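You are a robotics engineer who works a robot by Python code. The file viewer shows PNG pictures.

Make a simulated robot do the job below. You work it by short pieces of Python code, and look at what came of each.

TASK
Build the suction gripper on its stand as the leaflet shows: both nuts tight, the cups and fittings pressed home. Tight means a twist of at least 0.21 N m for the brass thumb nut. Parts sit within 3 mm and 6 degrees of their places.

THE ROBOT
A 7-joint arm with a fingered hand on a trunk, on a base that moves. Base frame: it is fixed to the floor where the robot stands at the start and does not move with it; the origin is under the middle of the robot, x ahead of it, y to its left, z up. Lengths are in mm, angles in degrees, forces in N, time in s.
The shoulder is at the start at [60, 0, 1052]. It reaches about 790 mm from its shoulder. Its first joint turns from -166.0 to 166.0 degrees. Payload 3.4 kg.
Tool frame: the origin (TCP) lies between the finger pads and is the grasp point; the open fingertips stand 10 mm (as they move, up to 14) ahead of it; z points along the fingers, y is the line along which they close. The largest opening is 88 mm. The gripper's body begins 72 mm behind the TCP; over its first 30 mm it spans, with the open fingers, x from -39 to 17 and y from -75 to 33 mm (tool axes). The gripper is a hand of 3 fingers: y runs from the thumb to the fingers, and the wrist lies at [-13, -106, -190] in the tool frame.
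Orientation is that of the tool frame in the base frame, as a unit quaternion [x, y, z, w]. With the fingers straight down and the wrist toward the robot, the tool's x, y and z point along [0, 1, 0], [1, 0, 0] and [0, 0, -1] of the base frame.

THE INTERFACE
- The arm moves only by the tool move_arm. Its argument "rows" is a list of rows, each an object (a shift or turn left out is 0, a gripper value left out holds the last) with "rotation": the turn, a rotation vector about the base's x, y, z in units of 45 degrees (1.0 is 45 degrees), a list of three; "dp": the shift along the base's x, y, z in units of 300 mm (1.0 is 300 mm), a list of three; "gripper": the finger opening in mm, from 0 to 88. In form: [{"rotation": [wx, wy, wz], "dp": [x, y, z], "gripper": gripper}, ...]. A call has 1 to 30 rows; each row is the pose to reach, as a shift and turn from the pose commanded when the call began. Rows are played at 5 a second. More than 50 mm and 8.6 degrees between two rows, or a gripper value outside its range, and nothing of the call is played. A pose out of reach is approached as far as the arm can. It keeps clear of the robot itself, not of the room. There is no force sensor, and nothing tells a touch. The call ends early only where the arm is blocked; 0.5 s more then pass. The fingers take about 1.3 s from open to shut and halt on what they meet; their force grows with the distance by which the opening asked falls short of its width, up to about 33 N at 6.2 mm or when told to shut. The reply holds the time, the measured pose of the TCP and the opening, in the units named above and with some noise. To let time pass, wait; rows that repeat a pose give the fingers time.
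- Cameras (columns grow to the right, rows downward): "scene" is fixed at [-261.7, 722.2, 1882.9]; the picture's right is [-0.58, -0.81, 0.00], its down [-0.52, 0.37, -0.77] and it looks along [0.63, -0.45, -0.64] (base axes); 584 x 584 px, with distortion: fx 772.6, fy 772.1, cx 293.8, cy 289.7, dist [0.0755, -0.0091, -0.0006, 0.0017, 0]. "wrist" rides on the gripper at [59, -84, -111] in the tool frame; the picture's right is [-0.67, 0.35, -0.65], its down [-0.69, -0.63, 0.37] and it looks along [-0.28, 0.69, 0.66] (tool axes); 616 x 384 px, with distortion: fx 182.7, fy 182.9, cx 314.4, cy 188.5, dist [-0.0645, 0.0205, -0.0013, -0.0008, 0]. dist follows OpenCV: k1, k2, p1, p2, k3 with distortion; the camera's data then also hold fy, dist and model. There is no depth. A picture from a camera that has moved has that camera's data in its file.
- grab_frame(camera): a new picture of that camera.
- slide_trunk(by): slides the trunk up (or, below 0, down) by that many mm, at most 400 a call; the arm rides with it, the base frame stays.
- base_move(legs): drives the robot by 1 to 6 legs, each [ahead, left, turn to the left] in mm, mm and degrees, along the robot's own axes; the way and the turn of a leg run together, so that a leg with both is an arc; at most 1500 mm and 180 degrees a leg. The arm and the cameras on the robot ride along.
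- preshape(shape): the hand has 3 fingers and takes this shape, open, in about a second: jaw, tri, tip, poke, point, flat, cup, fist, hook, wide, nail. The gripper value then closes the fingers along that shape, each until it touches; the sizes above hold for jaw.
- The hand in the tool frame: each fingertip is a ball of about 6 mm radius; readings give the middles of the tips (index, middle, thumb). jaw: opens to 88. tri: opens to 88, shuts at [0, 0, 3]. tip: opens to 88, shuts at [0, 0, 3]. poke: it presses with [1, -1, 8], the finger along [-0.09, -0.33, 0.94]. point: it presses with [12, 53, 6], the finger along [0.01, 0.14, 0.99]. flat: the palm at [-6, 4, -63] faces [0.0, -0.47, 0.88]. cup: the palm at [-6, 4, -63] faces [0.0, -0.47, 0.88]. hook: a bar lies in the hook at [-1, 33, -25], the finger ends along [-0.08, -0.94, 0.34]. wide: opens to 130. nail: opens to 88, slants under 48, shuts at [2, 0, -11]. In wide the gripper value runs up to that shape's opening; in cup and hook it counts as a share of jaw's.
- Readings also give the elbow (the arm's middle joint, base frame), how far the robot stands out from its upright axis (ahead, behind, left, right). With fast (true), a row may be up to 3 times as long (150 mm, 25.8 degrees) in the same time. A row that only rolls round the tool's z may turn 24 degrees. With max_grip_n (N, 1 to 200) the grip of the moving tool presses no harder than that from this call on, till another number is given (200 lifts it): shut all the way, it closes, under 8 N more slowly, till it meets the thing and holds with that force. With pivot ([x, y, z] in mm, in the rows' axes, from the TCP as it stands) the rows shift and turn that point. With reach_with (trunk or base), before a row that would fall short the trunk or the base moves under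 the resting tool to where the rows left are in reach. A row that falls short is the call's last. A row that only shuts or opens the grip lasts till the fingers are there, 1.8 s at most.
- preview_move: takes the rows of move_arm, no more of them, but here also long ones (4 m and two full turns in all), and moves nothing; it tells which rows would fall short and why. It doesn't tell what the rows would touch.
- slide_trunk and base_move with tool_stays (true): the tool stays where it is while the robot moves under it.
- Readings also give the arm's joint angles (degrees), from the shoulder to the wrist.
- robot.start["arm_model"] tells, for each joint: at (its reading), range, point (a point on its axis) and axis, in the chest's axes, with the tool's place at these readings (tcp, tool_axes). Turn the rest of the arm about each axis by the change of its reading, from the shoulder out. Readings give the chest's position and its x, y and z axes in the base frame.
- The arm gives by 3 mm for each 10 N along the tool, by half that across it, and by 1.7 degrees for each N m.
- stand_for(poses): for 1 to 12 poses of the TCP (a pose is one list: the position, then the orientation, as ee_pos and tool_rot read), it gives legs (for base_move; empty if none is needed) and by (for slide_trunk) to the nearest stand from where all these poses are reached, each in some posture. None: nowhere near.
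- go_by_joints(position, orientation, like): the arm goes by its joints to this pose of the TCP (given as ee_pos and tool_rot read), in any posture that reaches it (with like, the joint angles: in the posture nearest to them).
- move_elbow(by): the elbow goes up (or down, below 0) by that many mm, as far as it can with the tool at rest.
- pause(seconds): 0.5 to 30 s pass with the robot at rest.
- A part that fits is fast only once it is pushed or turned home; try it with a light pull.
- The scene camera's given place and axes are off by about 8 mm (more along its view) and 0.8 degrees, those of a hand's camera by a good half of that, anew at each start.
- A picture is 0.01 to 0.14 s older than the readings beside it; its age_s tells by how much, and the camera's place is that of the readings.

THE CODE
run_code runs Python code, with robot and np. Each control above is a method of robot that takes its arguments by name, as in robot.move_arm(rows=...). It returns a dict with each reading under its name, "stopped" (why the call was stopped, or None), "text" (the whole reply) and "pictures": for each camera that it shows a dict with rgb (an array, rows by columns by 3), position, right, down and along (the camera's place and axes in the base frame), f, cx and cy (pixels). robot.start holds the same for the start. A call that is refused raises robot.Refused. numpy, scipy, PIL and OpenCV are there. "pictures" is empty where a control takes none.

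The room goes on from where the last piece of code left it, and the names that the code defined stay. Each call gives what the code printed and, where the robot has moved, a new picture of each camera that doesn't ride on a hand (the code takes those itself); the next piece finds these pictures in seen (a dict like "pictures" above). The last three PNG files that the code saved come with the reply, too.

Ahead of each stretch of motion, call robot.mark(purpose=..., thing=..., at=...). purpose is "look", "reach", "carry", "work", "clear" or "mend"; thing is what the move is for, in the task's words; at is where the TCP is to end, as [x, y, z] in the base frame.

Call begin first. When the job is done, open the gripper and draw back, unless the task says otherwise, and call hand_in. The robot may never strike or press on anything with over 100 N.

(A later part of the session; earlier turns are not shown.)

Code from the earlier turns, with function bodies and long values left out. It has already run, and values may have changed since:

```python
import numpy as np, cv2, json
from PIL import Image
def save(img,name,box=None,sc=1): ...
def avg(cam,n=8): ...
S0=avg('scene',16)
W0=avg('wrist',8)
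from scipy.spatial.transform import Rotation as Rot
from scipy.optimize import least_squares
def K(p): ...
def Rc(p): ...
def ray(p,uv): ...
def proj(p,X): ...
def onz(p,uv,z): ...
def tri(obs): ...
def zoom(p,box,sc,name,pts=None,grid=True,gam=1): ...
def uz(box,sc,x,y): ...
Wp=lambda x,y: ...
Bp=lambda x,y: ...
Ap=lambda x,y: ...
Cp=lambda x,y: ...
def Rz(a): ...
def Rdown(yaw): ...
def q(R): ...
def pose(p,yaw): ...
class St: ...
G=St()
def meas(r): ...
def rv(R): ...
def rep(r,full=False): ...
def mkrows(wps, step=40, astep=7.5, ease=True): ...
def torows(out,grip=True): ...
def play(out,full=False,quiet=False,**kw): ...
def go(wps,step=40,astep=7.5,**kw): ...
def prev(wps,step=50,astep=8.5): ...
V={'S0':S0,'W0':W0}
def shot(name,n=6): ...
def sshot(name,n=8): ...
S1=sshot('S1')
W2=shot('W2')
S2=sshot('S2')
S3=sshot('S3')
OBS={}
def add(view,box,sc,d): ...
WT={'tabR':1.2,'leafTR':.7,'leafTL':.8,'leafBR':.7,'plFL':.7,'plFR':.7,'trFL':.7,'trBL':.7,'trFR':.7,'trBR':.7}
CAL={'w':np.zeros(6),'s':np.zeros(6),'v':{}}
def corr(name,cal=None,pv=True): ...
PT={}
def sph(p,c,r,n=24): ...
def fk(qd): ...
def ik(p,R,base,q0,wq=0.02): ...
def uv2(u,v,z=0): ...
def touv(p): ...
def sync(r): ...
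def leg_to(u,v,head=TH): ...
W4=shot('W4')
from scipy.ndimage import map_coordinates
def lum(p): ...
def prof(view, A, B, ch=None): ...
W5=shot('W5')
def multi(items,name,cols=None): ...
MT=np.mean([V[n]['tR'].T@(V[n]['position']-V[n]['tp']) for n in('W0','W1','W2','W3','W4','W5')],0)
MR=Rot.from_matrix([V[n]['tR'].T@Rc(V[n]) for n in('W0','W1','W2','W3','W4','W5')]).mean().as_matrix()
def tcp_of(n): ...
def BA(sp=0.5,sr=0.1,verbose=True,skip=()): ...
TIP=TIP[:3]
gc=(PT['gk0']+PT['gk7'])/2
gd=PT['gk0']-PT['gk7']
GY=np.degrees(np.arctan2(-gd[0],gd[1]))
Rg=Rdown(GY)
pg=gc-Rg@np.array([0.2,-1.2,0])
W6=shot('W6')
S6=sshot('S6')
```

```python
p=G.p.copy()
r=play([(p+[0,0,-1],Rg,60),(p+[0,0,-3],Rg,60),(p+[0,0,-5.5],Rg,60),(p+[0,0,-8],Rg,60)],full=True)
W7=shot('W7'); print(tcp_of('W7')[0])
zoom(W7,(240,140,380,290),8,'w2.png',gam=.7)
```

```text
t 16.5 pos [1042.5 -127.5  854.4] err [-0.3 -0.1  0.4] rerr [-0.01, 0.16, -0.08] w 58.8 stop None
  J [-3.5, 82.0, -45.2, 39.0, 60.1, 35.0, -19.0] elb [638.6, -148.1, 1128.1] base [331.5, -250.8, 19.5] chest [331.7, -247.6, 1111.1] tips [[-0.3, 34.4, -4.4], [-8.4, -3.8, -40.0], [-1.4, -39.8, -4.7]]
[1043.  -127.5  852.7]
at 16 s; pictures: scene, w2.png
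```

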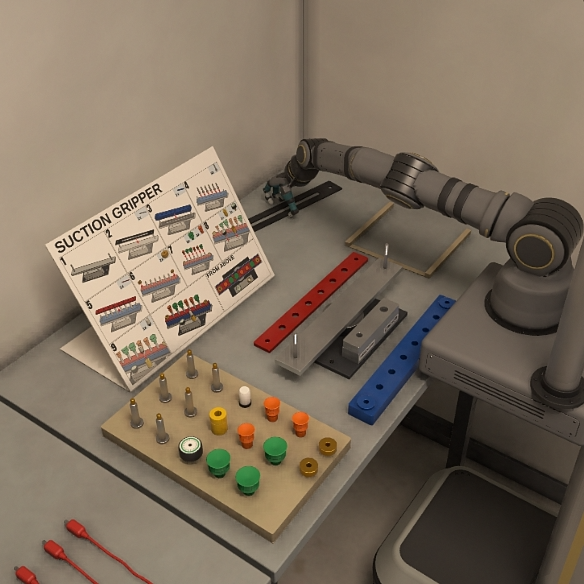

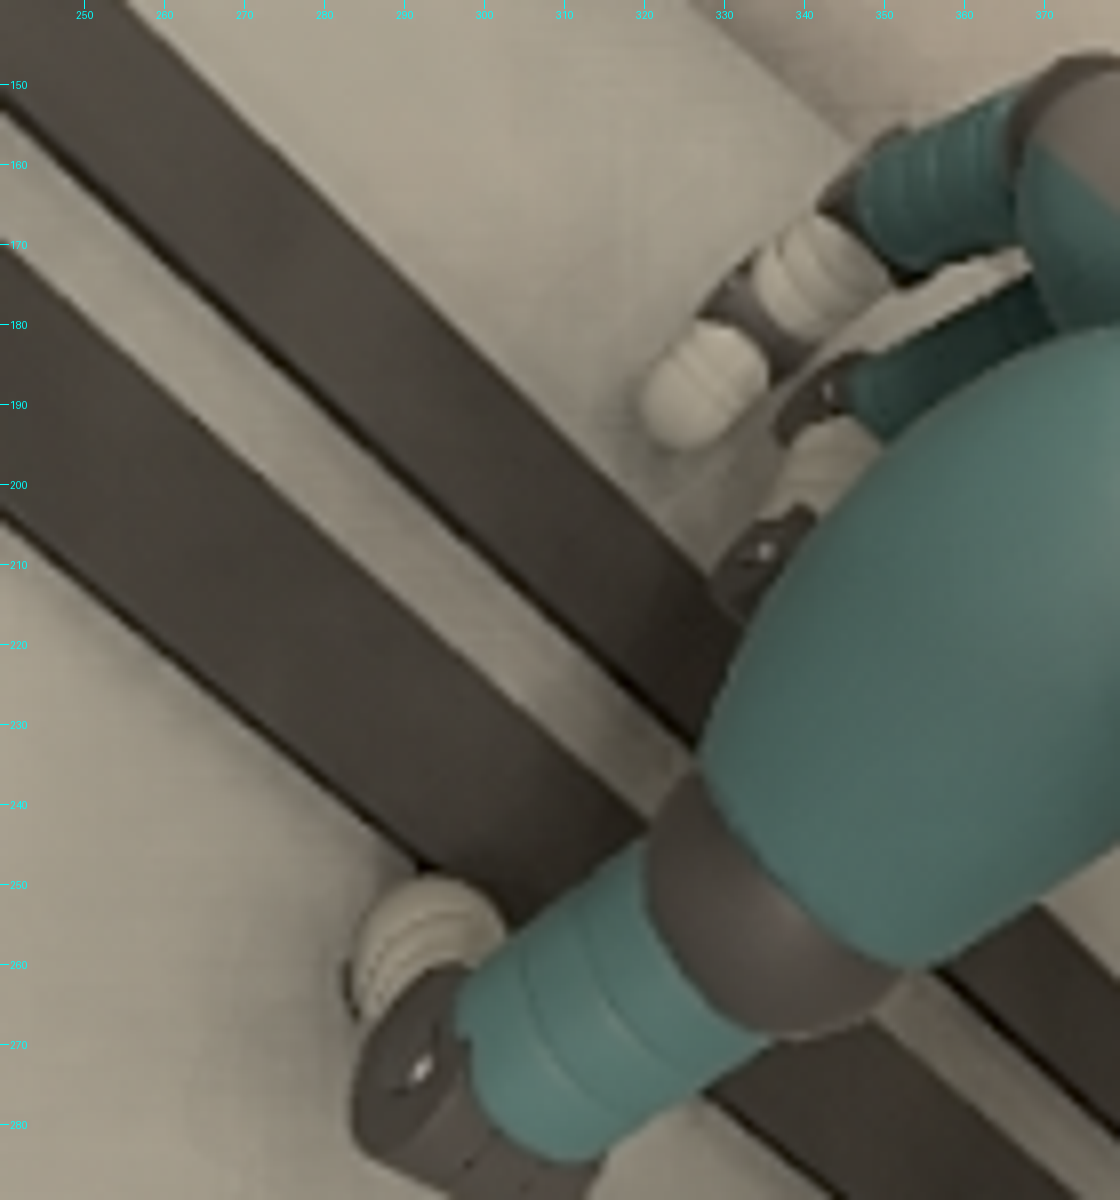

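```python
p=G.p.copy()+Rg@np.array([0,1,0])
r=play([(p+[0,0,-2],Rg,56.5),(p+[0,0,-4.5],Rg,53)],full=True,max_grip_n=6)
W8=shot('W8'); print(tcp_of('W8')[0])
zoom(W8,(240,140,380,290),8,'w2.png',gam=.7)
```

```text
t 17.5 pos [1042.9 -126.8  850.3] err [-0.9  0.5  0.8] rerr [0.16, 0.01, 0.08] w 55.7 stop None
  J [-3.4, 82.3, -45.0, 38.9, 60.1, 34.6, -19.0] elb [638.8, -150.9, 1123.9] base [331.4, -250.8, 19.5] chest [331.3, -248.0, 1113.2] tips [[0.4, 29.1, -6.2], [-7.6, -1.8, -43.0], [-0.4, -32.5, -7.3]]
[1042.9 -126.8  851. ]
at 17 s; pictures: scene, w2.png
```

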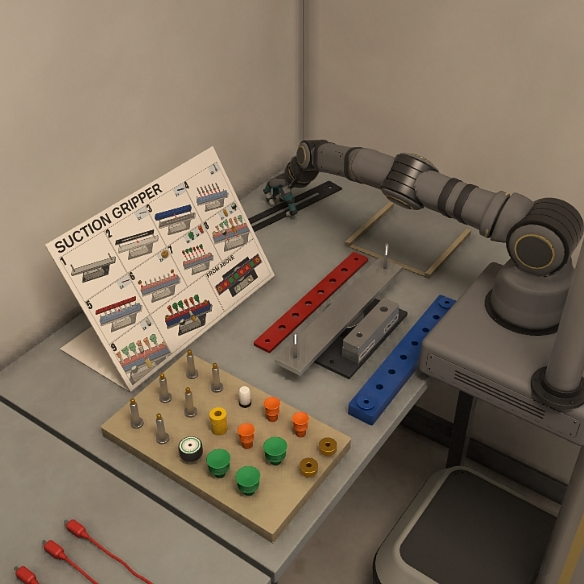

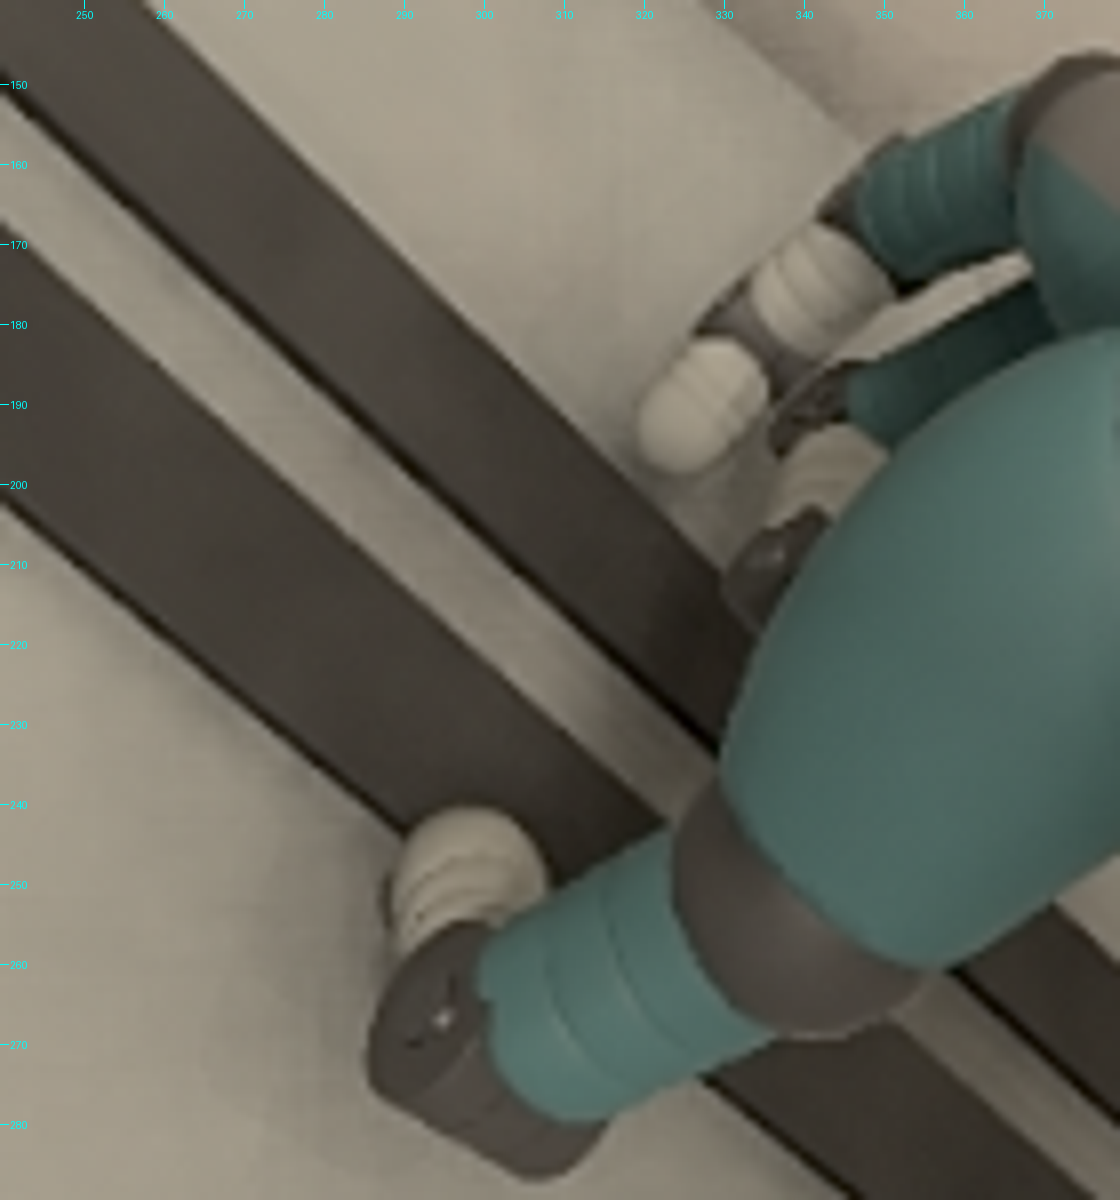

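```python
robot.mark(purpose='carry',thing='black gasket',at=[625,8,975])
p=G.p.copy()
r=play([(p,Rg,0)],full=True,max_grip_n=6)
W9=shot('W9'); print(tcp_of('W9')[0])
r=play([(p+[0,0,k],Rg,0) for k in (3,8,16,24)],full=True)
W10=shot('W10');S10=sshot('S10'); print(tcp_of('W10')[0])
zoom(W9,(240,140,380,290),8,'w2.png',gam=.7); zoom(W10,(0,0,616,384),2.5,'w.png',gam=.7); zoom(S10,(240,160,360,245),10,'a.png',gam=.7)
```

```text
t 17.9 pos [1042.8 -126.9  850. ] err [-1.   0.4  0.5] rerr [0.08, 0.09, 0.08] w 55.2 stop None
  J [-3.4, 82.3, -45.0, 38.8, 60.1, 34.7, -18.9] elb [637.7, -148.8, 1126.3] base [331.4, -250.8, 19.5] chest [331.4, -248.0, 1113.2] tips [[0.4, 29.1, -6.2], [-7.6, -2.3, -46.6], [0.6, -31.2, -7.2]]
[1042.8 -126.8  850.7]
t 19.3 pos [1043.8 -128.2  872.2] err [-0.  -0.9 -1.3] rerr [0.07, 0.25, 0.08] w 41.3 stop None
  J [-4.0, 79.3, -45.2, 40.8, 59.2, 36.2, -19.2] elb [636.3, -148.9, 1138.5] base [331.5, -250.8, 19.5] chest [332.2, -248.2, 1112.0] tips [[0.5, 25.6, -10.0], [-7.3, -3.9, -40.5], [-0.2, -28.0, -11.3]]
[1044.1 -127.6  872. ]
at 21 s; pictures: scene, w2.png, w.png, a.png
```

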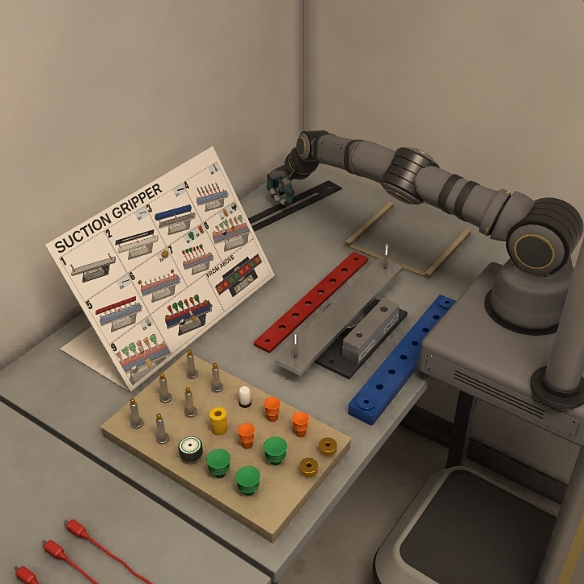

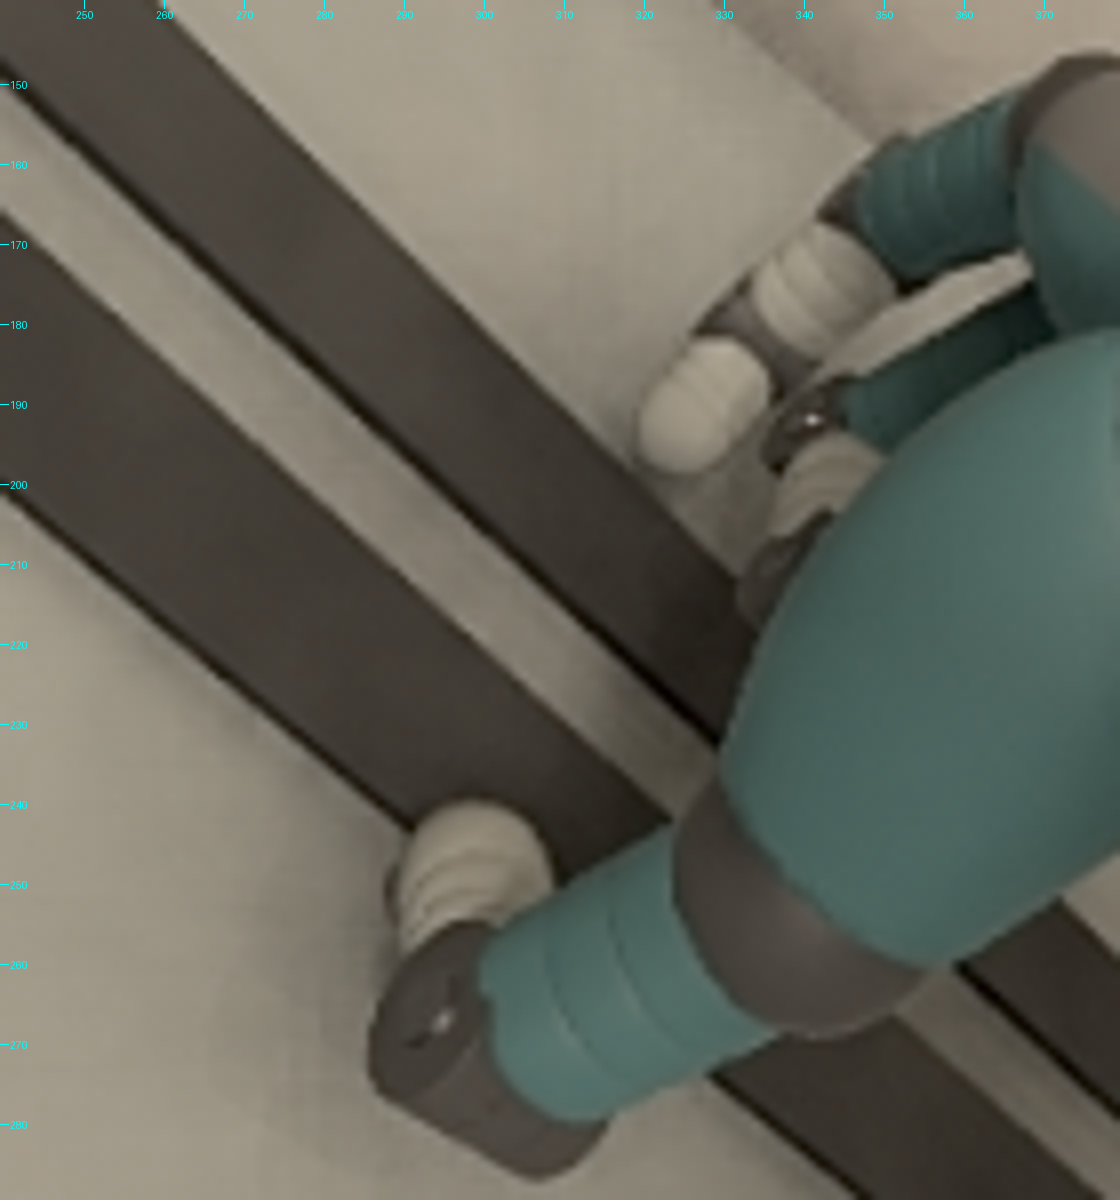

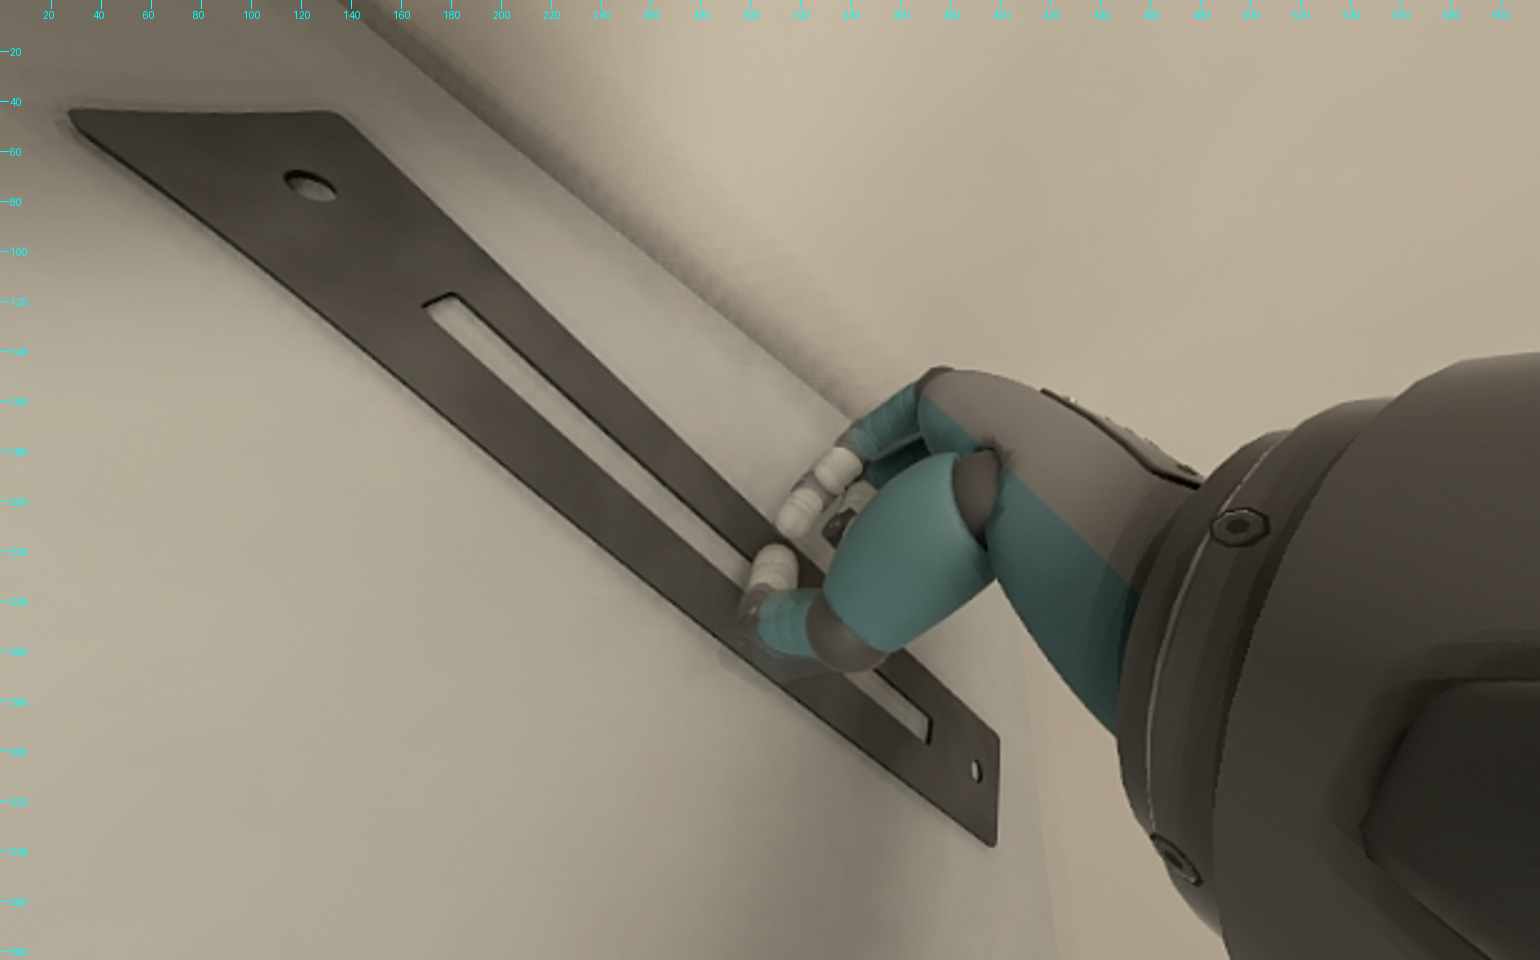

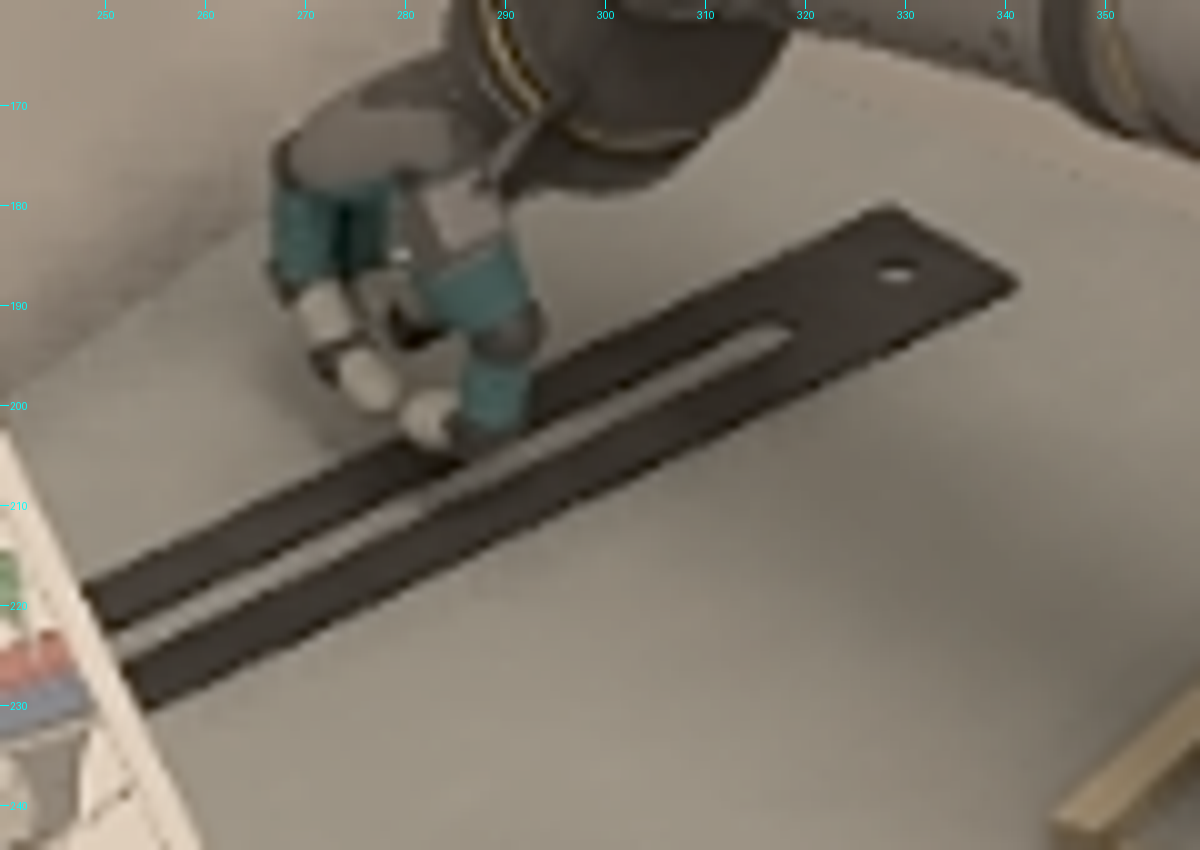

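```python
W11=shot('W11');S11=sshot('S11')
pv=robot.preview_move(rows=[{'dp':[0,0,0]}]); print(pv['text'],G.p)
multi([(W11,(285,175,355,260),10,None,.7),(S11,(260,170,300,215),18,None,.7)],'w.png')
multi([(S3,(450,200,475,230),24,None,.7),(S1,(318,345,343,375),24,None,.7),(S0,(362,482,392,512),24,None,.7),(S2,(0,0,584,584),1.2)],'a.png',2)
```

```text
every row is in reach
fingertips at the last pose, as now bent (base frame): [[1047.0, -124.0, 882.0], [1041.0, -134.0, 912.0], [1031.0, -126.0, 883.0]] [1043.8 -127.3  873.5]
at 21 s; pictures: scene, w.png, _t.png, a.png
```

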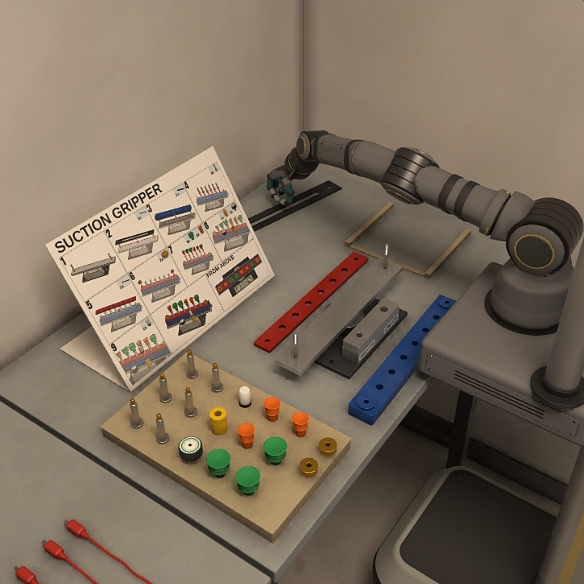

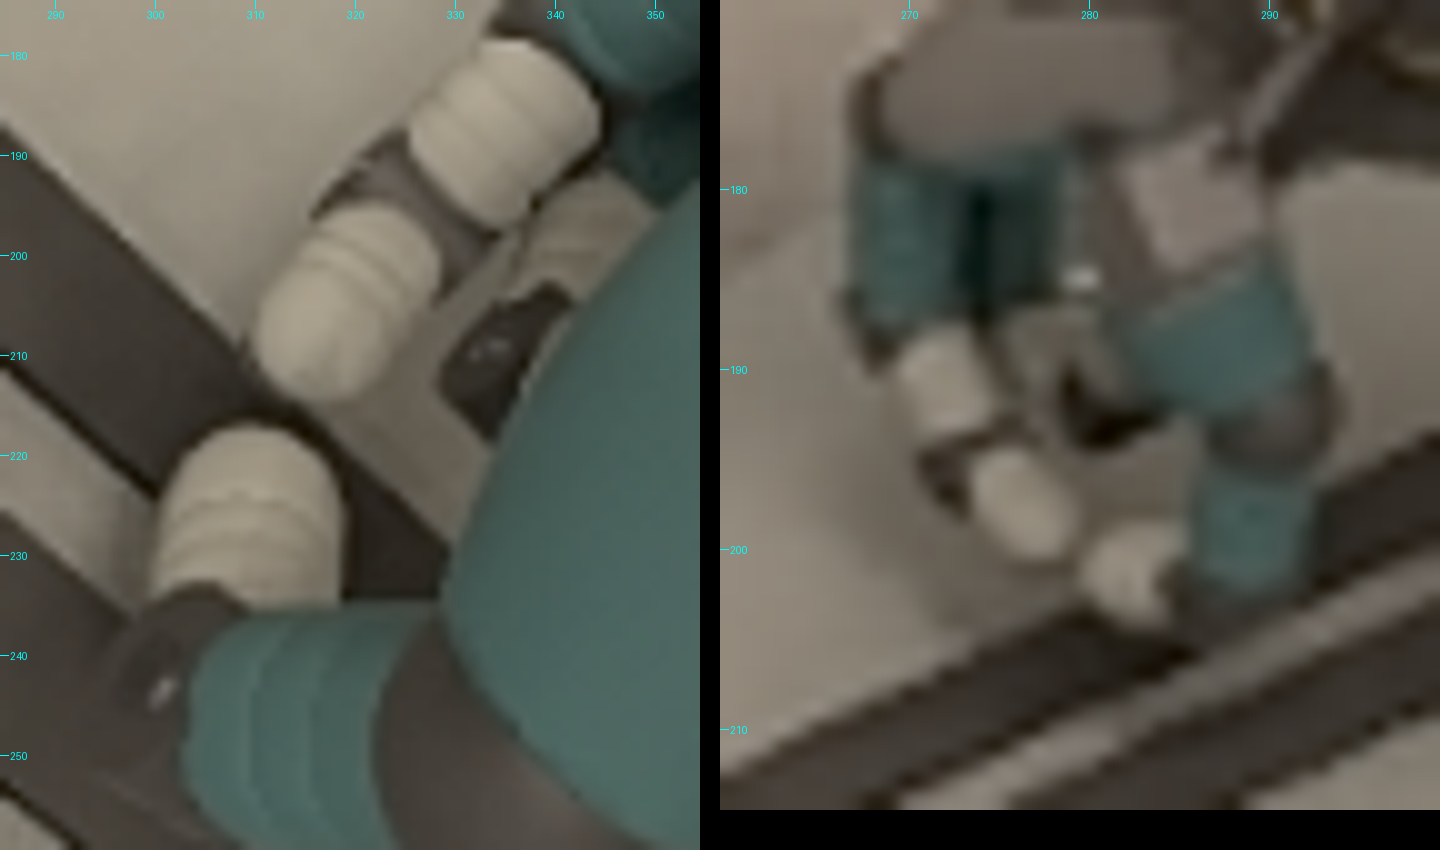

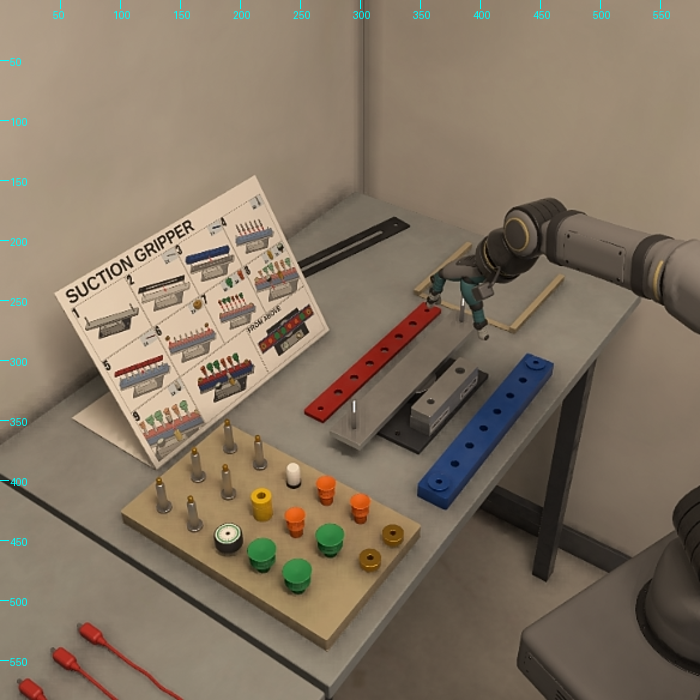

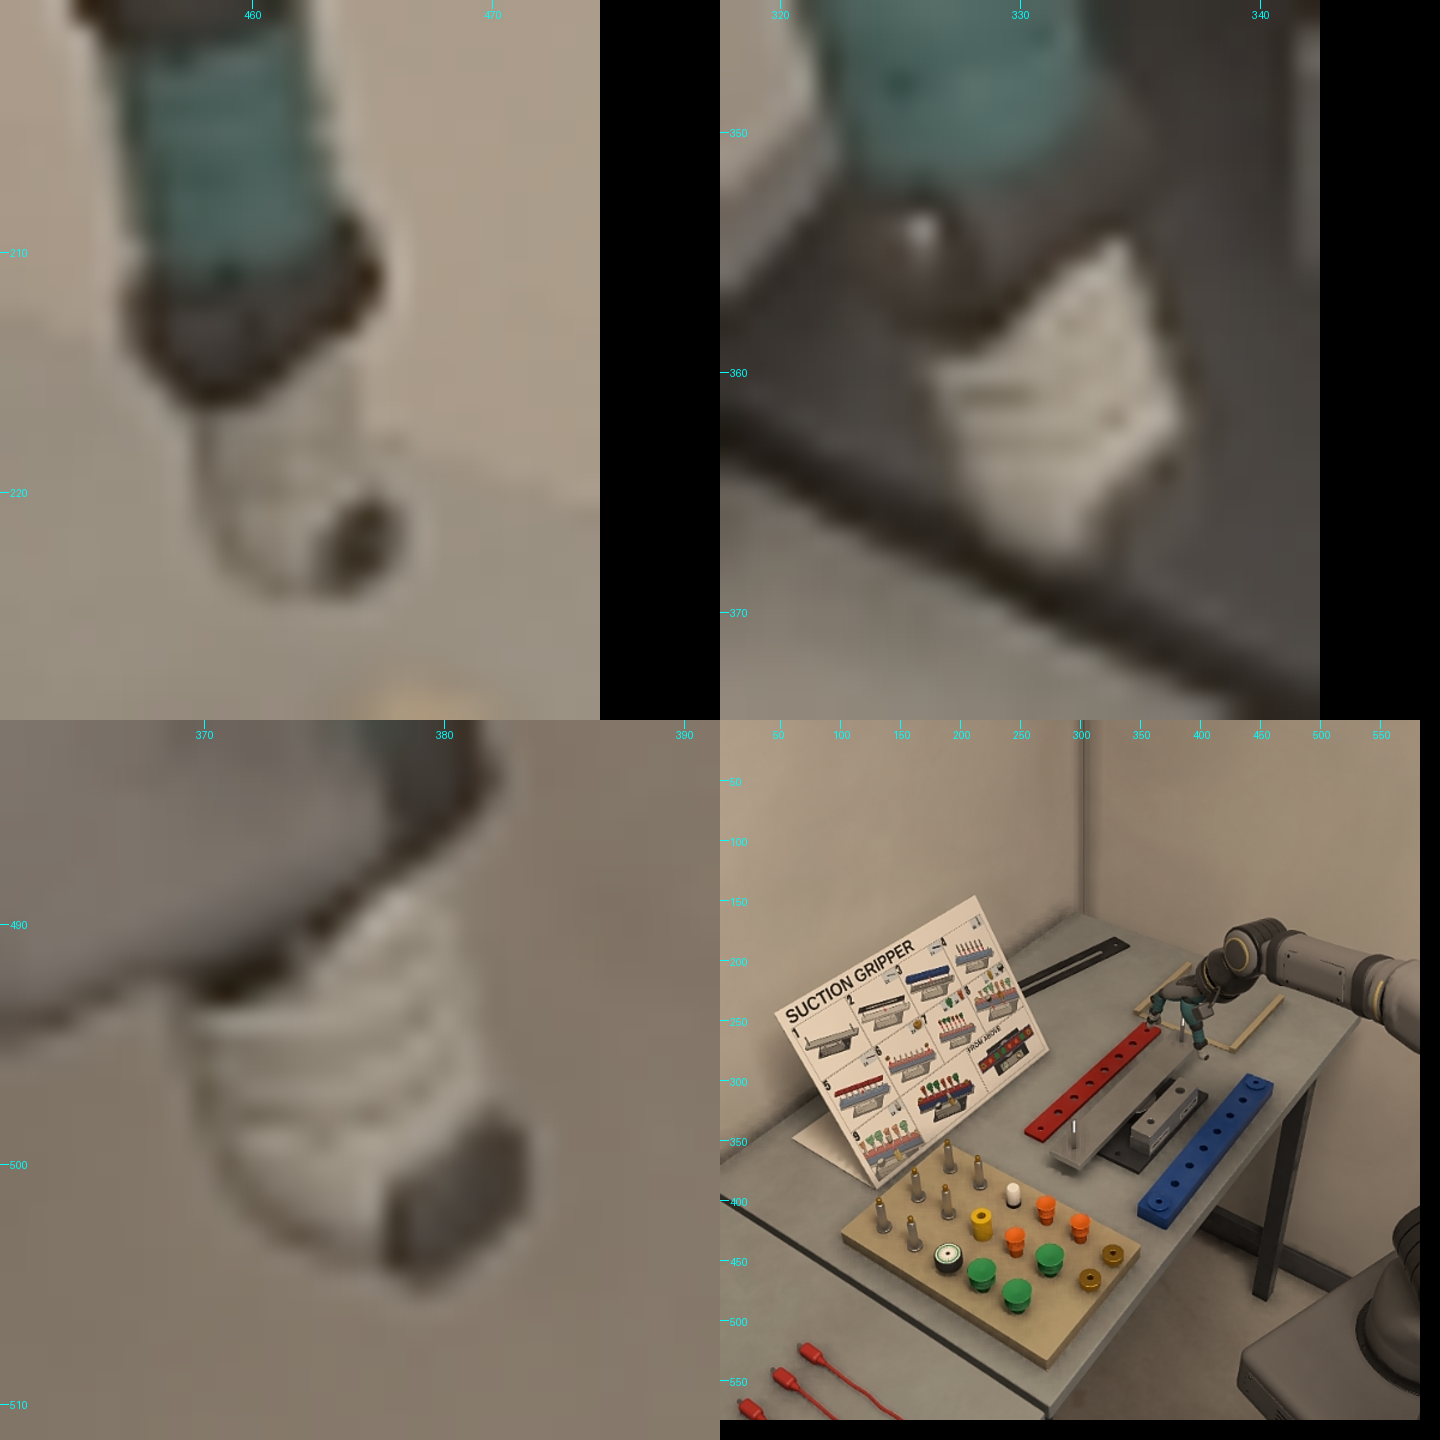

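```python
def multi(items,name,cols=None):
    from PIL import ImageDraw
    import io
    ims=[]
    for it in items:
        b=io.BytesIO(); b.name='x.png'; zoom(it[0],it[1],it[2],b,it[3] if len(it)>3 else None,gam=it[4] if len(it)>4 else 1); b.seek(0); ims.append(Image.open(b).copy())
    cols=cols or len(ims); w=max(i.width for i in ims);h=max(i.height for i in ims); rows=(len(ims)+cols-1)//cols
    o=Image.new('RGB',(w*cols,h*rows))
    for i,im in enumerate(ims): o.paste(im,((i%cols)*w,(i//cols)*h))
    o.save(name)
c=corr('W11')
h0=onz(c,uz((0,0),2.5,310,186),852.7); h7=onz(c,uz((0,0),2.5,978,770),852.7); print(h0,h7,tcp_of('W11')[0])
L=lum(c); gc2=(PT['gk0']+PT['gk7'])/2; gdir=(PT['gk0']-PT['gk7'])*[1,1,0];gdir/=np.linalg.norm(gdir); gn=np.array([gdir[1],-gdir[0],0])
for a in (40,80,110,-95,-110):
    t=np.arange(-40,40,.1); X=np.array([gc2[0],gc2[1],851.5])+a*gdir+t[:,None]*gn; pr=map_coordinates(L,proj(c,X)[:,::-1].T,order=3)
    mid=(np.median(pr[t<-33])+np.median(pr[(np.abs(t)>12)&(np.abs(t)<20)]))/2
    print(a,t[1:][np.diff(np.sign(pr-mid))!=0])
robot.mark(purpose='mend',thing='black gasket',at=[1043,-127,847])
p=G.p.copy()
r=play([(p,Rg,48)],full=True,max_grip_n=10)
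r=play([(p+[0,0,-8],Rg,48),(p+[0,0,-16],Rg,48)],full=True)
W12=shot('W12'); print(tcp_of('W12')[0])
zoom(W12,(240,140,380,290),8,'w2.png',gam=.7)
```

```text
[1025.5   31.3  852.7] [1061.4 -287.   852.7] [1044.1 -127.6  872. ]
40 [-24.5  -3.7   6.2  27.4]
80 [-24.4  -3.8   6.1  27.3]
110 [-24.5  -3.8   6.1  27.4]
-95 [-24.   -3.1   6.3  27.9  30.1  31. ]
-110 [-24.   -3.1   6.4  28.1]
t 21.9 pos [1043.9 -127.8  872.7] err [ 0.1 -0.5 -0.8] rerr [0.07, 0.25, 0.08] w 48.4 stop None
  J [-4.0, 79.3, -45.2, 40.7, 59.2, 36.2, -19.1] elb [638.8, -146.5, 1134.2] base [331.5, -250.8, 19.5] chest [332.2, -248.2, 1112.0] tips [[0.1, 30.2, -10.7], [-7.3, -3.9, -40.5], [-0.1, -31.5, -10.8]]
t 22.8 pos [1044.4 -127.3  856.3] err [ 0.6  0.  -1.2] rerr [0.07, 0.25, 0.08] w 47.9 stop None
  J [-3.2, 81.7, -44.8, 38.5, 59.1, 35.3, -18.3] elb [637.6, -149.2, 1126.2] base [331.5, -250.8, 19.5] chest [332.1, -248.1, 1112.1] tips [[0.1, 30.2, -10.7], [-7.3, -3.9, -40.5], [-0.1, -31.5, -10.8]]
[1043.9 -126.4  856.4]
at 23 s; pictures: scene, w2.png
```

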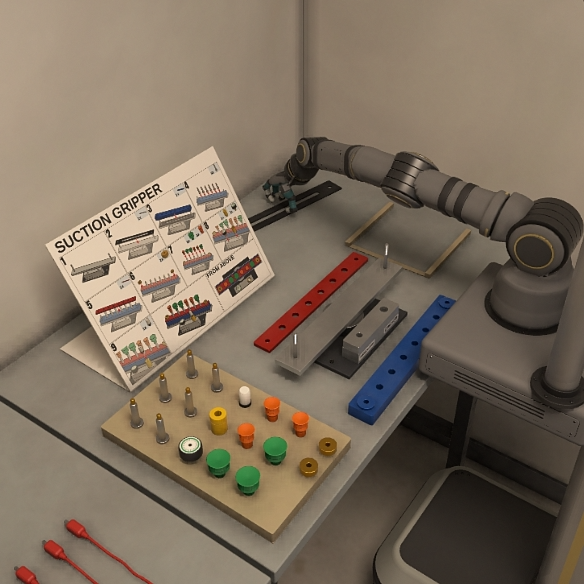

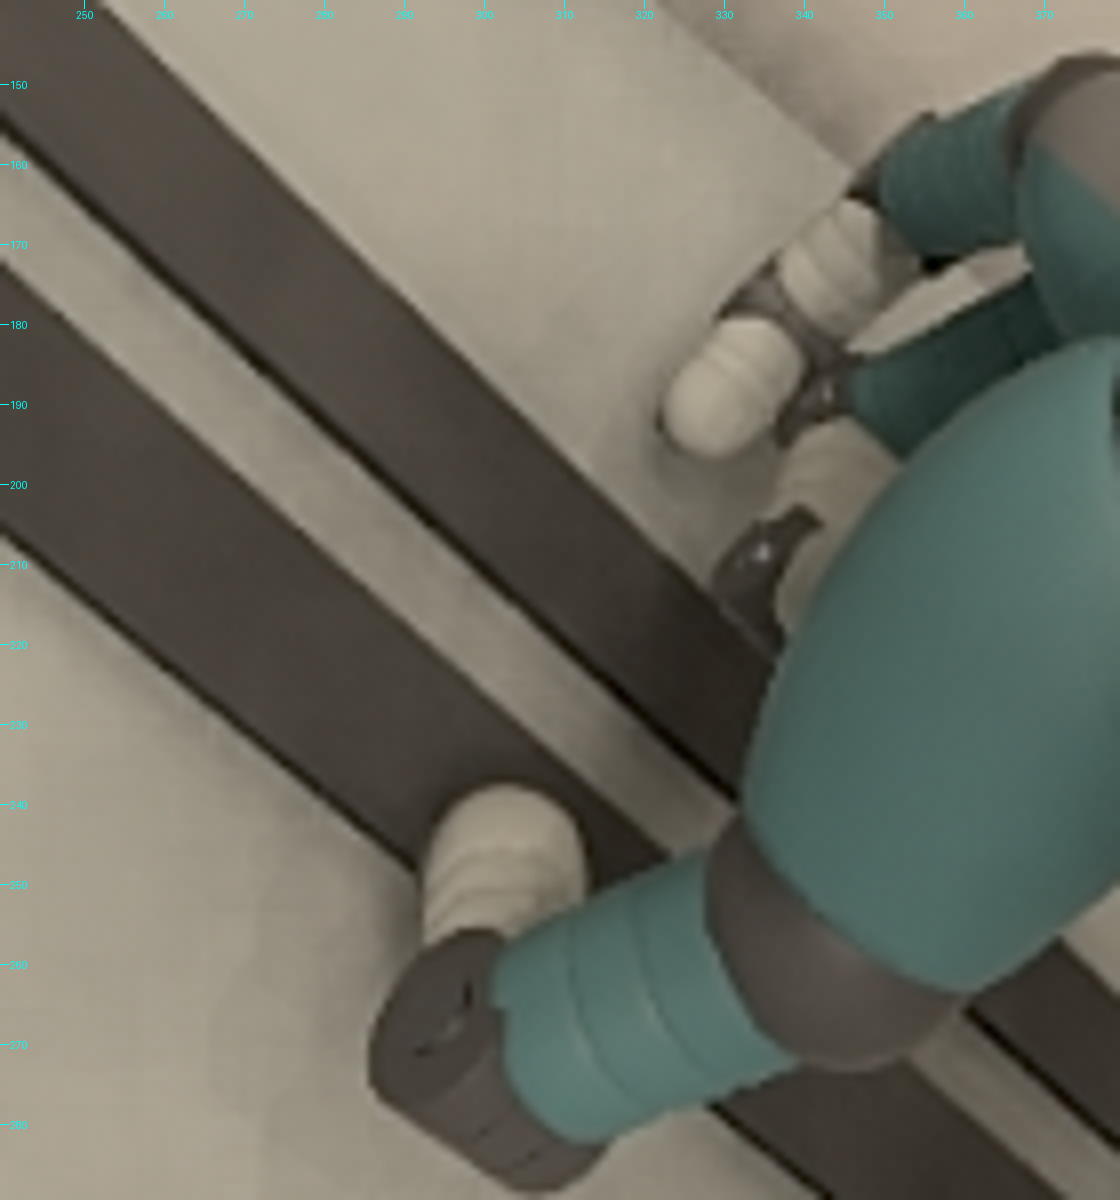

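```python
p=G.p.copy(); p[2]=847.7
r=play([(p+[0,0,4],Rg,48),(p,Rg,48)],full=True)
W13=shot('W13'); print(tcp_of('W13')[0])
r=play([(p,Rg,0)]*4,full=True,max_grip_n=8)
W14=shot('W14'); print(tcp_of('W14')[0])
multi([(W13,(270,160,360,280),8,None,.7),(W14,(270,160,360,280),8,None,.7)],'w.png')
```

```text
t 23.4 pos [1042.8 -126.5  848.6] err [-1.   0.8  0.9] rerr [0.07, 0.25, 0.08] w 47.9 stop None
  J [-2.9, 82.8, -44.5, 37.7, 59.0, 34.7, -18.1] elb [641.3, -151.9, 1122.6] base [331.5, -250.8, 19.5] chest [331.7, -248.3, 1112.2] tips [[0.1, 30.2, -10.7], [-7.3, -3.9, -40.5], [-0.1, -31.5, -10.8]]
[1043.9 -127.   849.7]
t 25.0 pos [1043.  -127.5  847.8] err [-0.8 -0.2  0.1] rerr [0.07, 0.25, 0.08] w 36.9 stop None
  J [-2.8, 82.9, -44.5, 37.7, 59.0, 34.7, -18.2] elb [641.3, -151.9, 1122.6] base [331.5, -250.8, 19.5] chest [331.9, -248.2, 1112.0] tips [[0.7, 26.5, -11.3], [-7.3, -3.9, -40.5], [1.1, -21.6, -11.3]]
[1044.4 -126.8  847.7]
at 25 s; pictures: scene, w.png
```

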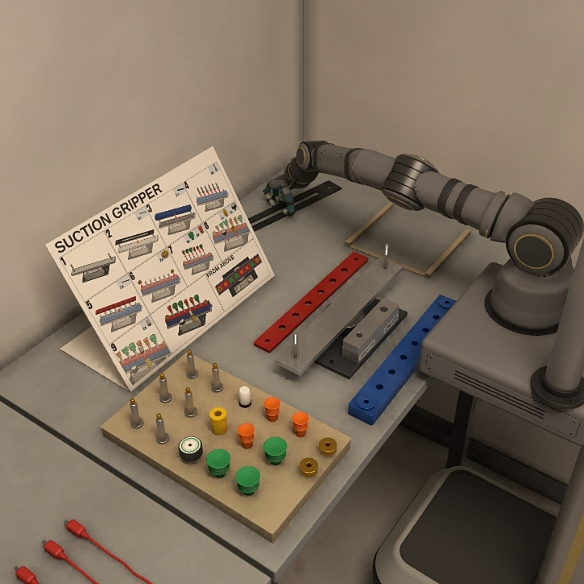

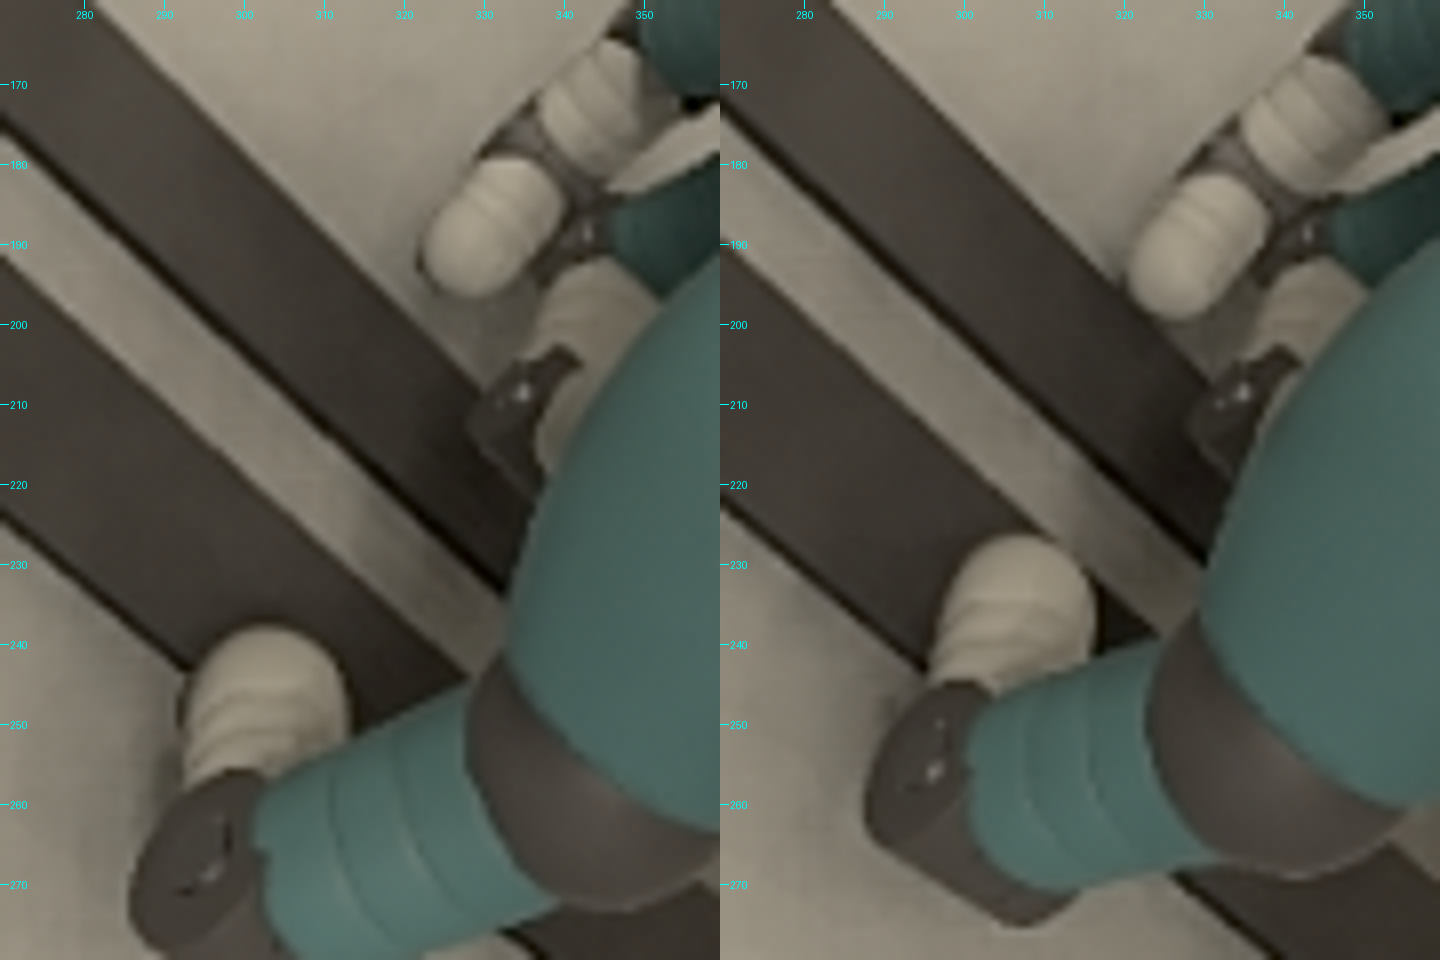

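```python
p=G.p.copy()
r=play([(p+[0,0,1],Rg,48)]*3,full=True)
p[2]=844.7
r=play([(p,Rg,48)]*3,full=True)
W15=shot('W15'); print(tcp_of('W15')[0])
multi([(W13,(270,160,360,280),8,None,.7),(W15,(270,160,360,280),8,None,.7)],'w.png')
```

```text
t 26.2 pos [1043.1 -127.1  847.4] err [-0.7  0.2 -1.3] rerr [0.07, 0.25, 0.08] w 47.6 stop None
  J [-2.9, 82.9, -44.4, 37.8, 59.0, 34.6, -18.1] elb [641.3, -151.9, 1122.6] base [331.5, -250.8, 19.5] chest [332.1, -248.2, 1112.0] tips [[-0.6, 30.1, -11.1], [-7.3, -3.9, -40.5], [-0.2, -31.3, -10.8]]
t 26.9 pos [1043.6 -126.8  848. ] err [-0.2  0.5  3.3] rerr [0.15, 0.17, 0.08] w 48.4 stop None
  J [-2.7, 83.2, -44.5, 37.2, 58.9, 34.8, -17.8] elb [638.4, -151.2, 1119.4] base [331.4, -250.8, 19.5] chest [330.4, -247.6, 1112.7] tips [[-0.6, 30.1, -11.1], [-7.3, -3.9, -40.5], [-0.2, -31.3, -10.8]]
[1044.3 -126.4  847.1]
at 27 s; pictures: scene, w.png
```

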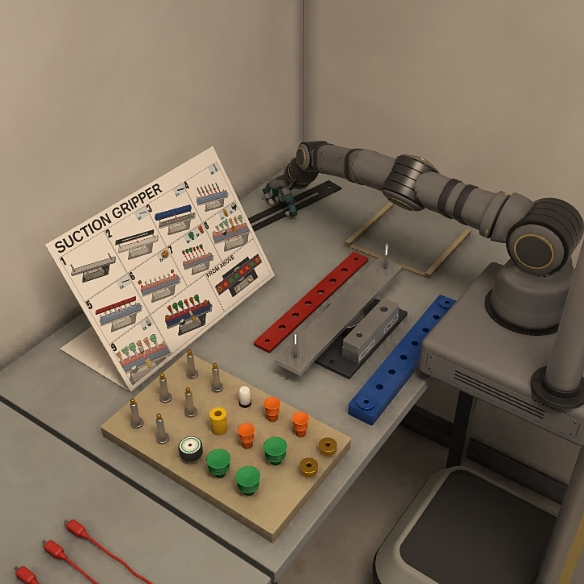

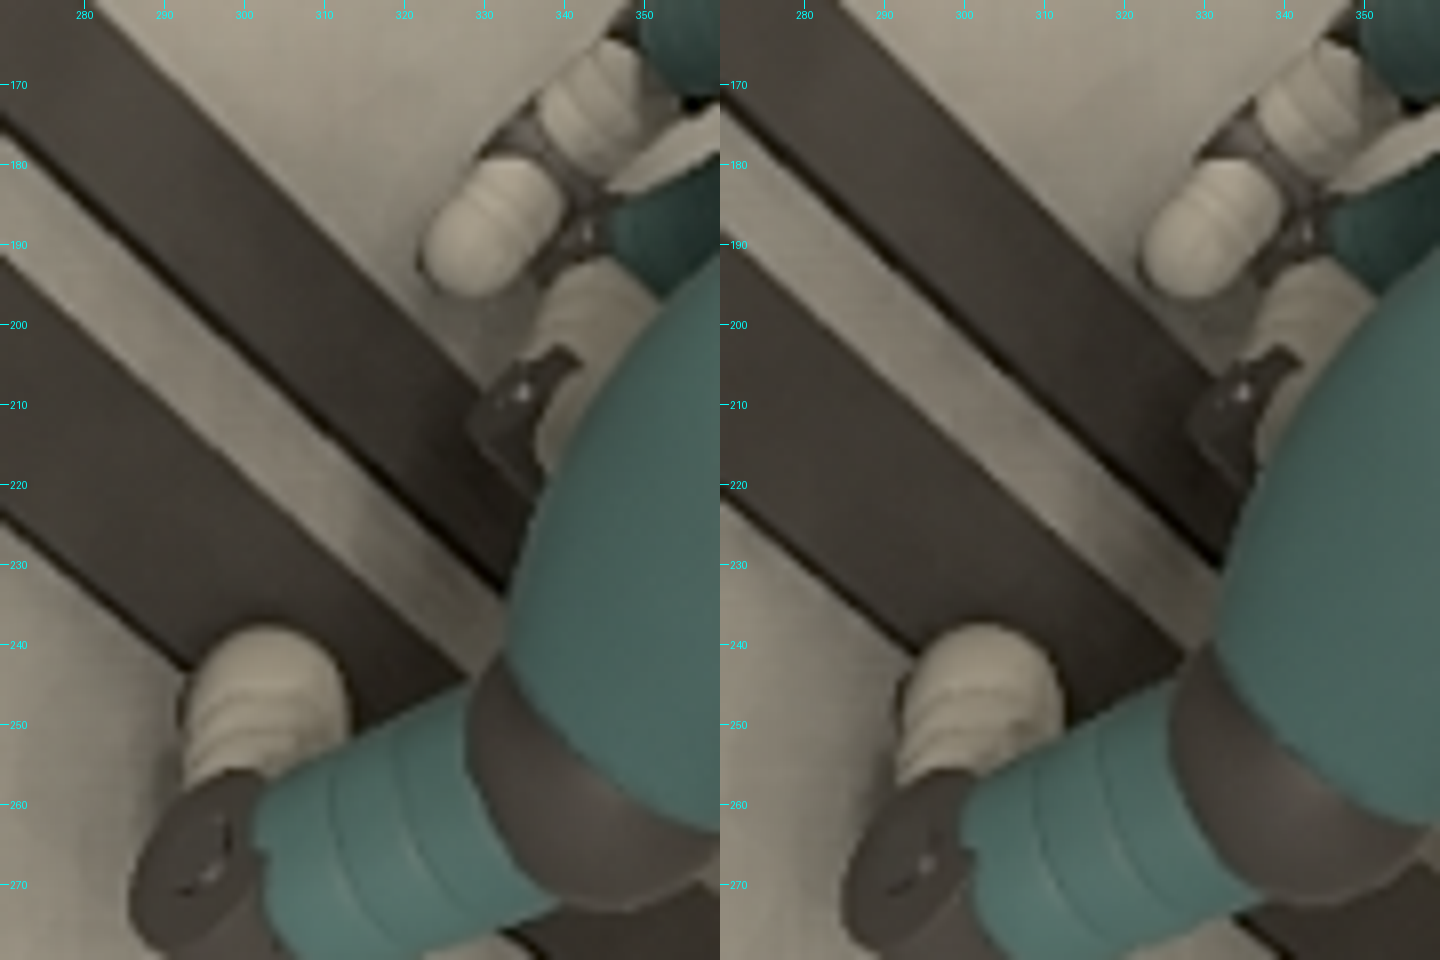

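```python
p=G.p.copy()
r=play([(p,Rg,0)]*4,full=True,max_grip_n=8)
W16=shot('W16'); print(tcp_of('W16')[0])
multi([(W15,(270,160,360,280),8,None,.7),(W16,(270,160,360,280),8,None,.7)],'w.png')
```

```text
t 28.3 pos [1043.1 -127.   847.8] err [-0.7  0.3  3.1] rerr [0.15, 0.17, 0.08] w 44.9 stop None
  J [-2.7, 83.1, -44.4, 37.4, 58.9, 34.6, -18.0] elb [637.5, -153.1, 1119.9] base [331.4, -250.8, 19.5] chest [330.1, -247.8, 1112.7] tips [[0.0, 26.3, -10.3], [-7.5, -3.2, -45.5], [0.1, -30.0, -11.5]]
[1043.2 -127.   846.7]
at 28 s; pictures: scene, w.png
```

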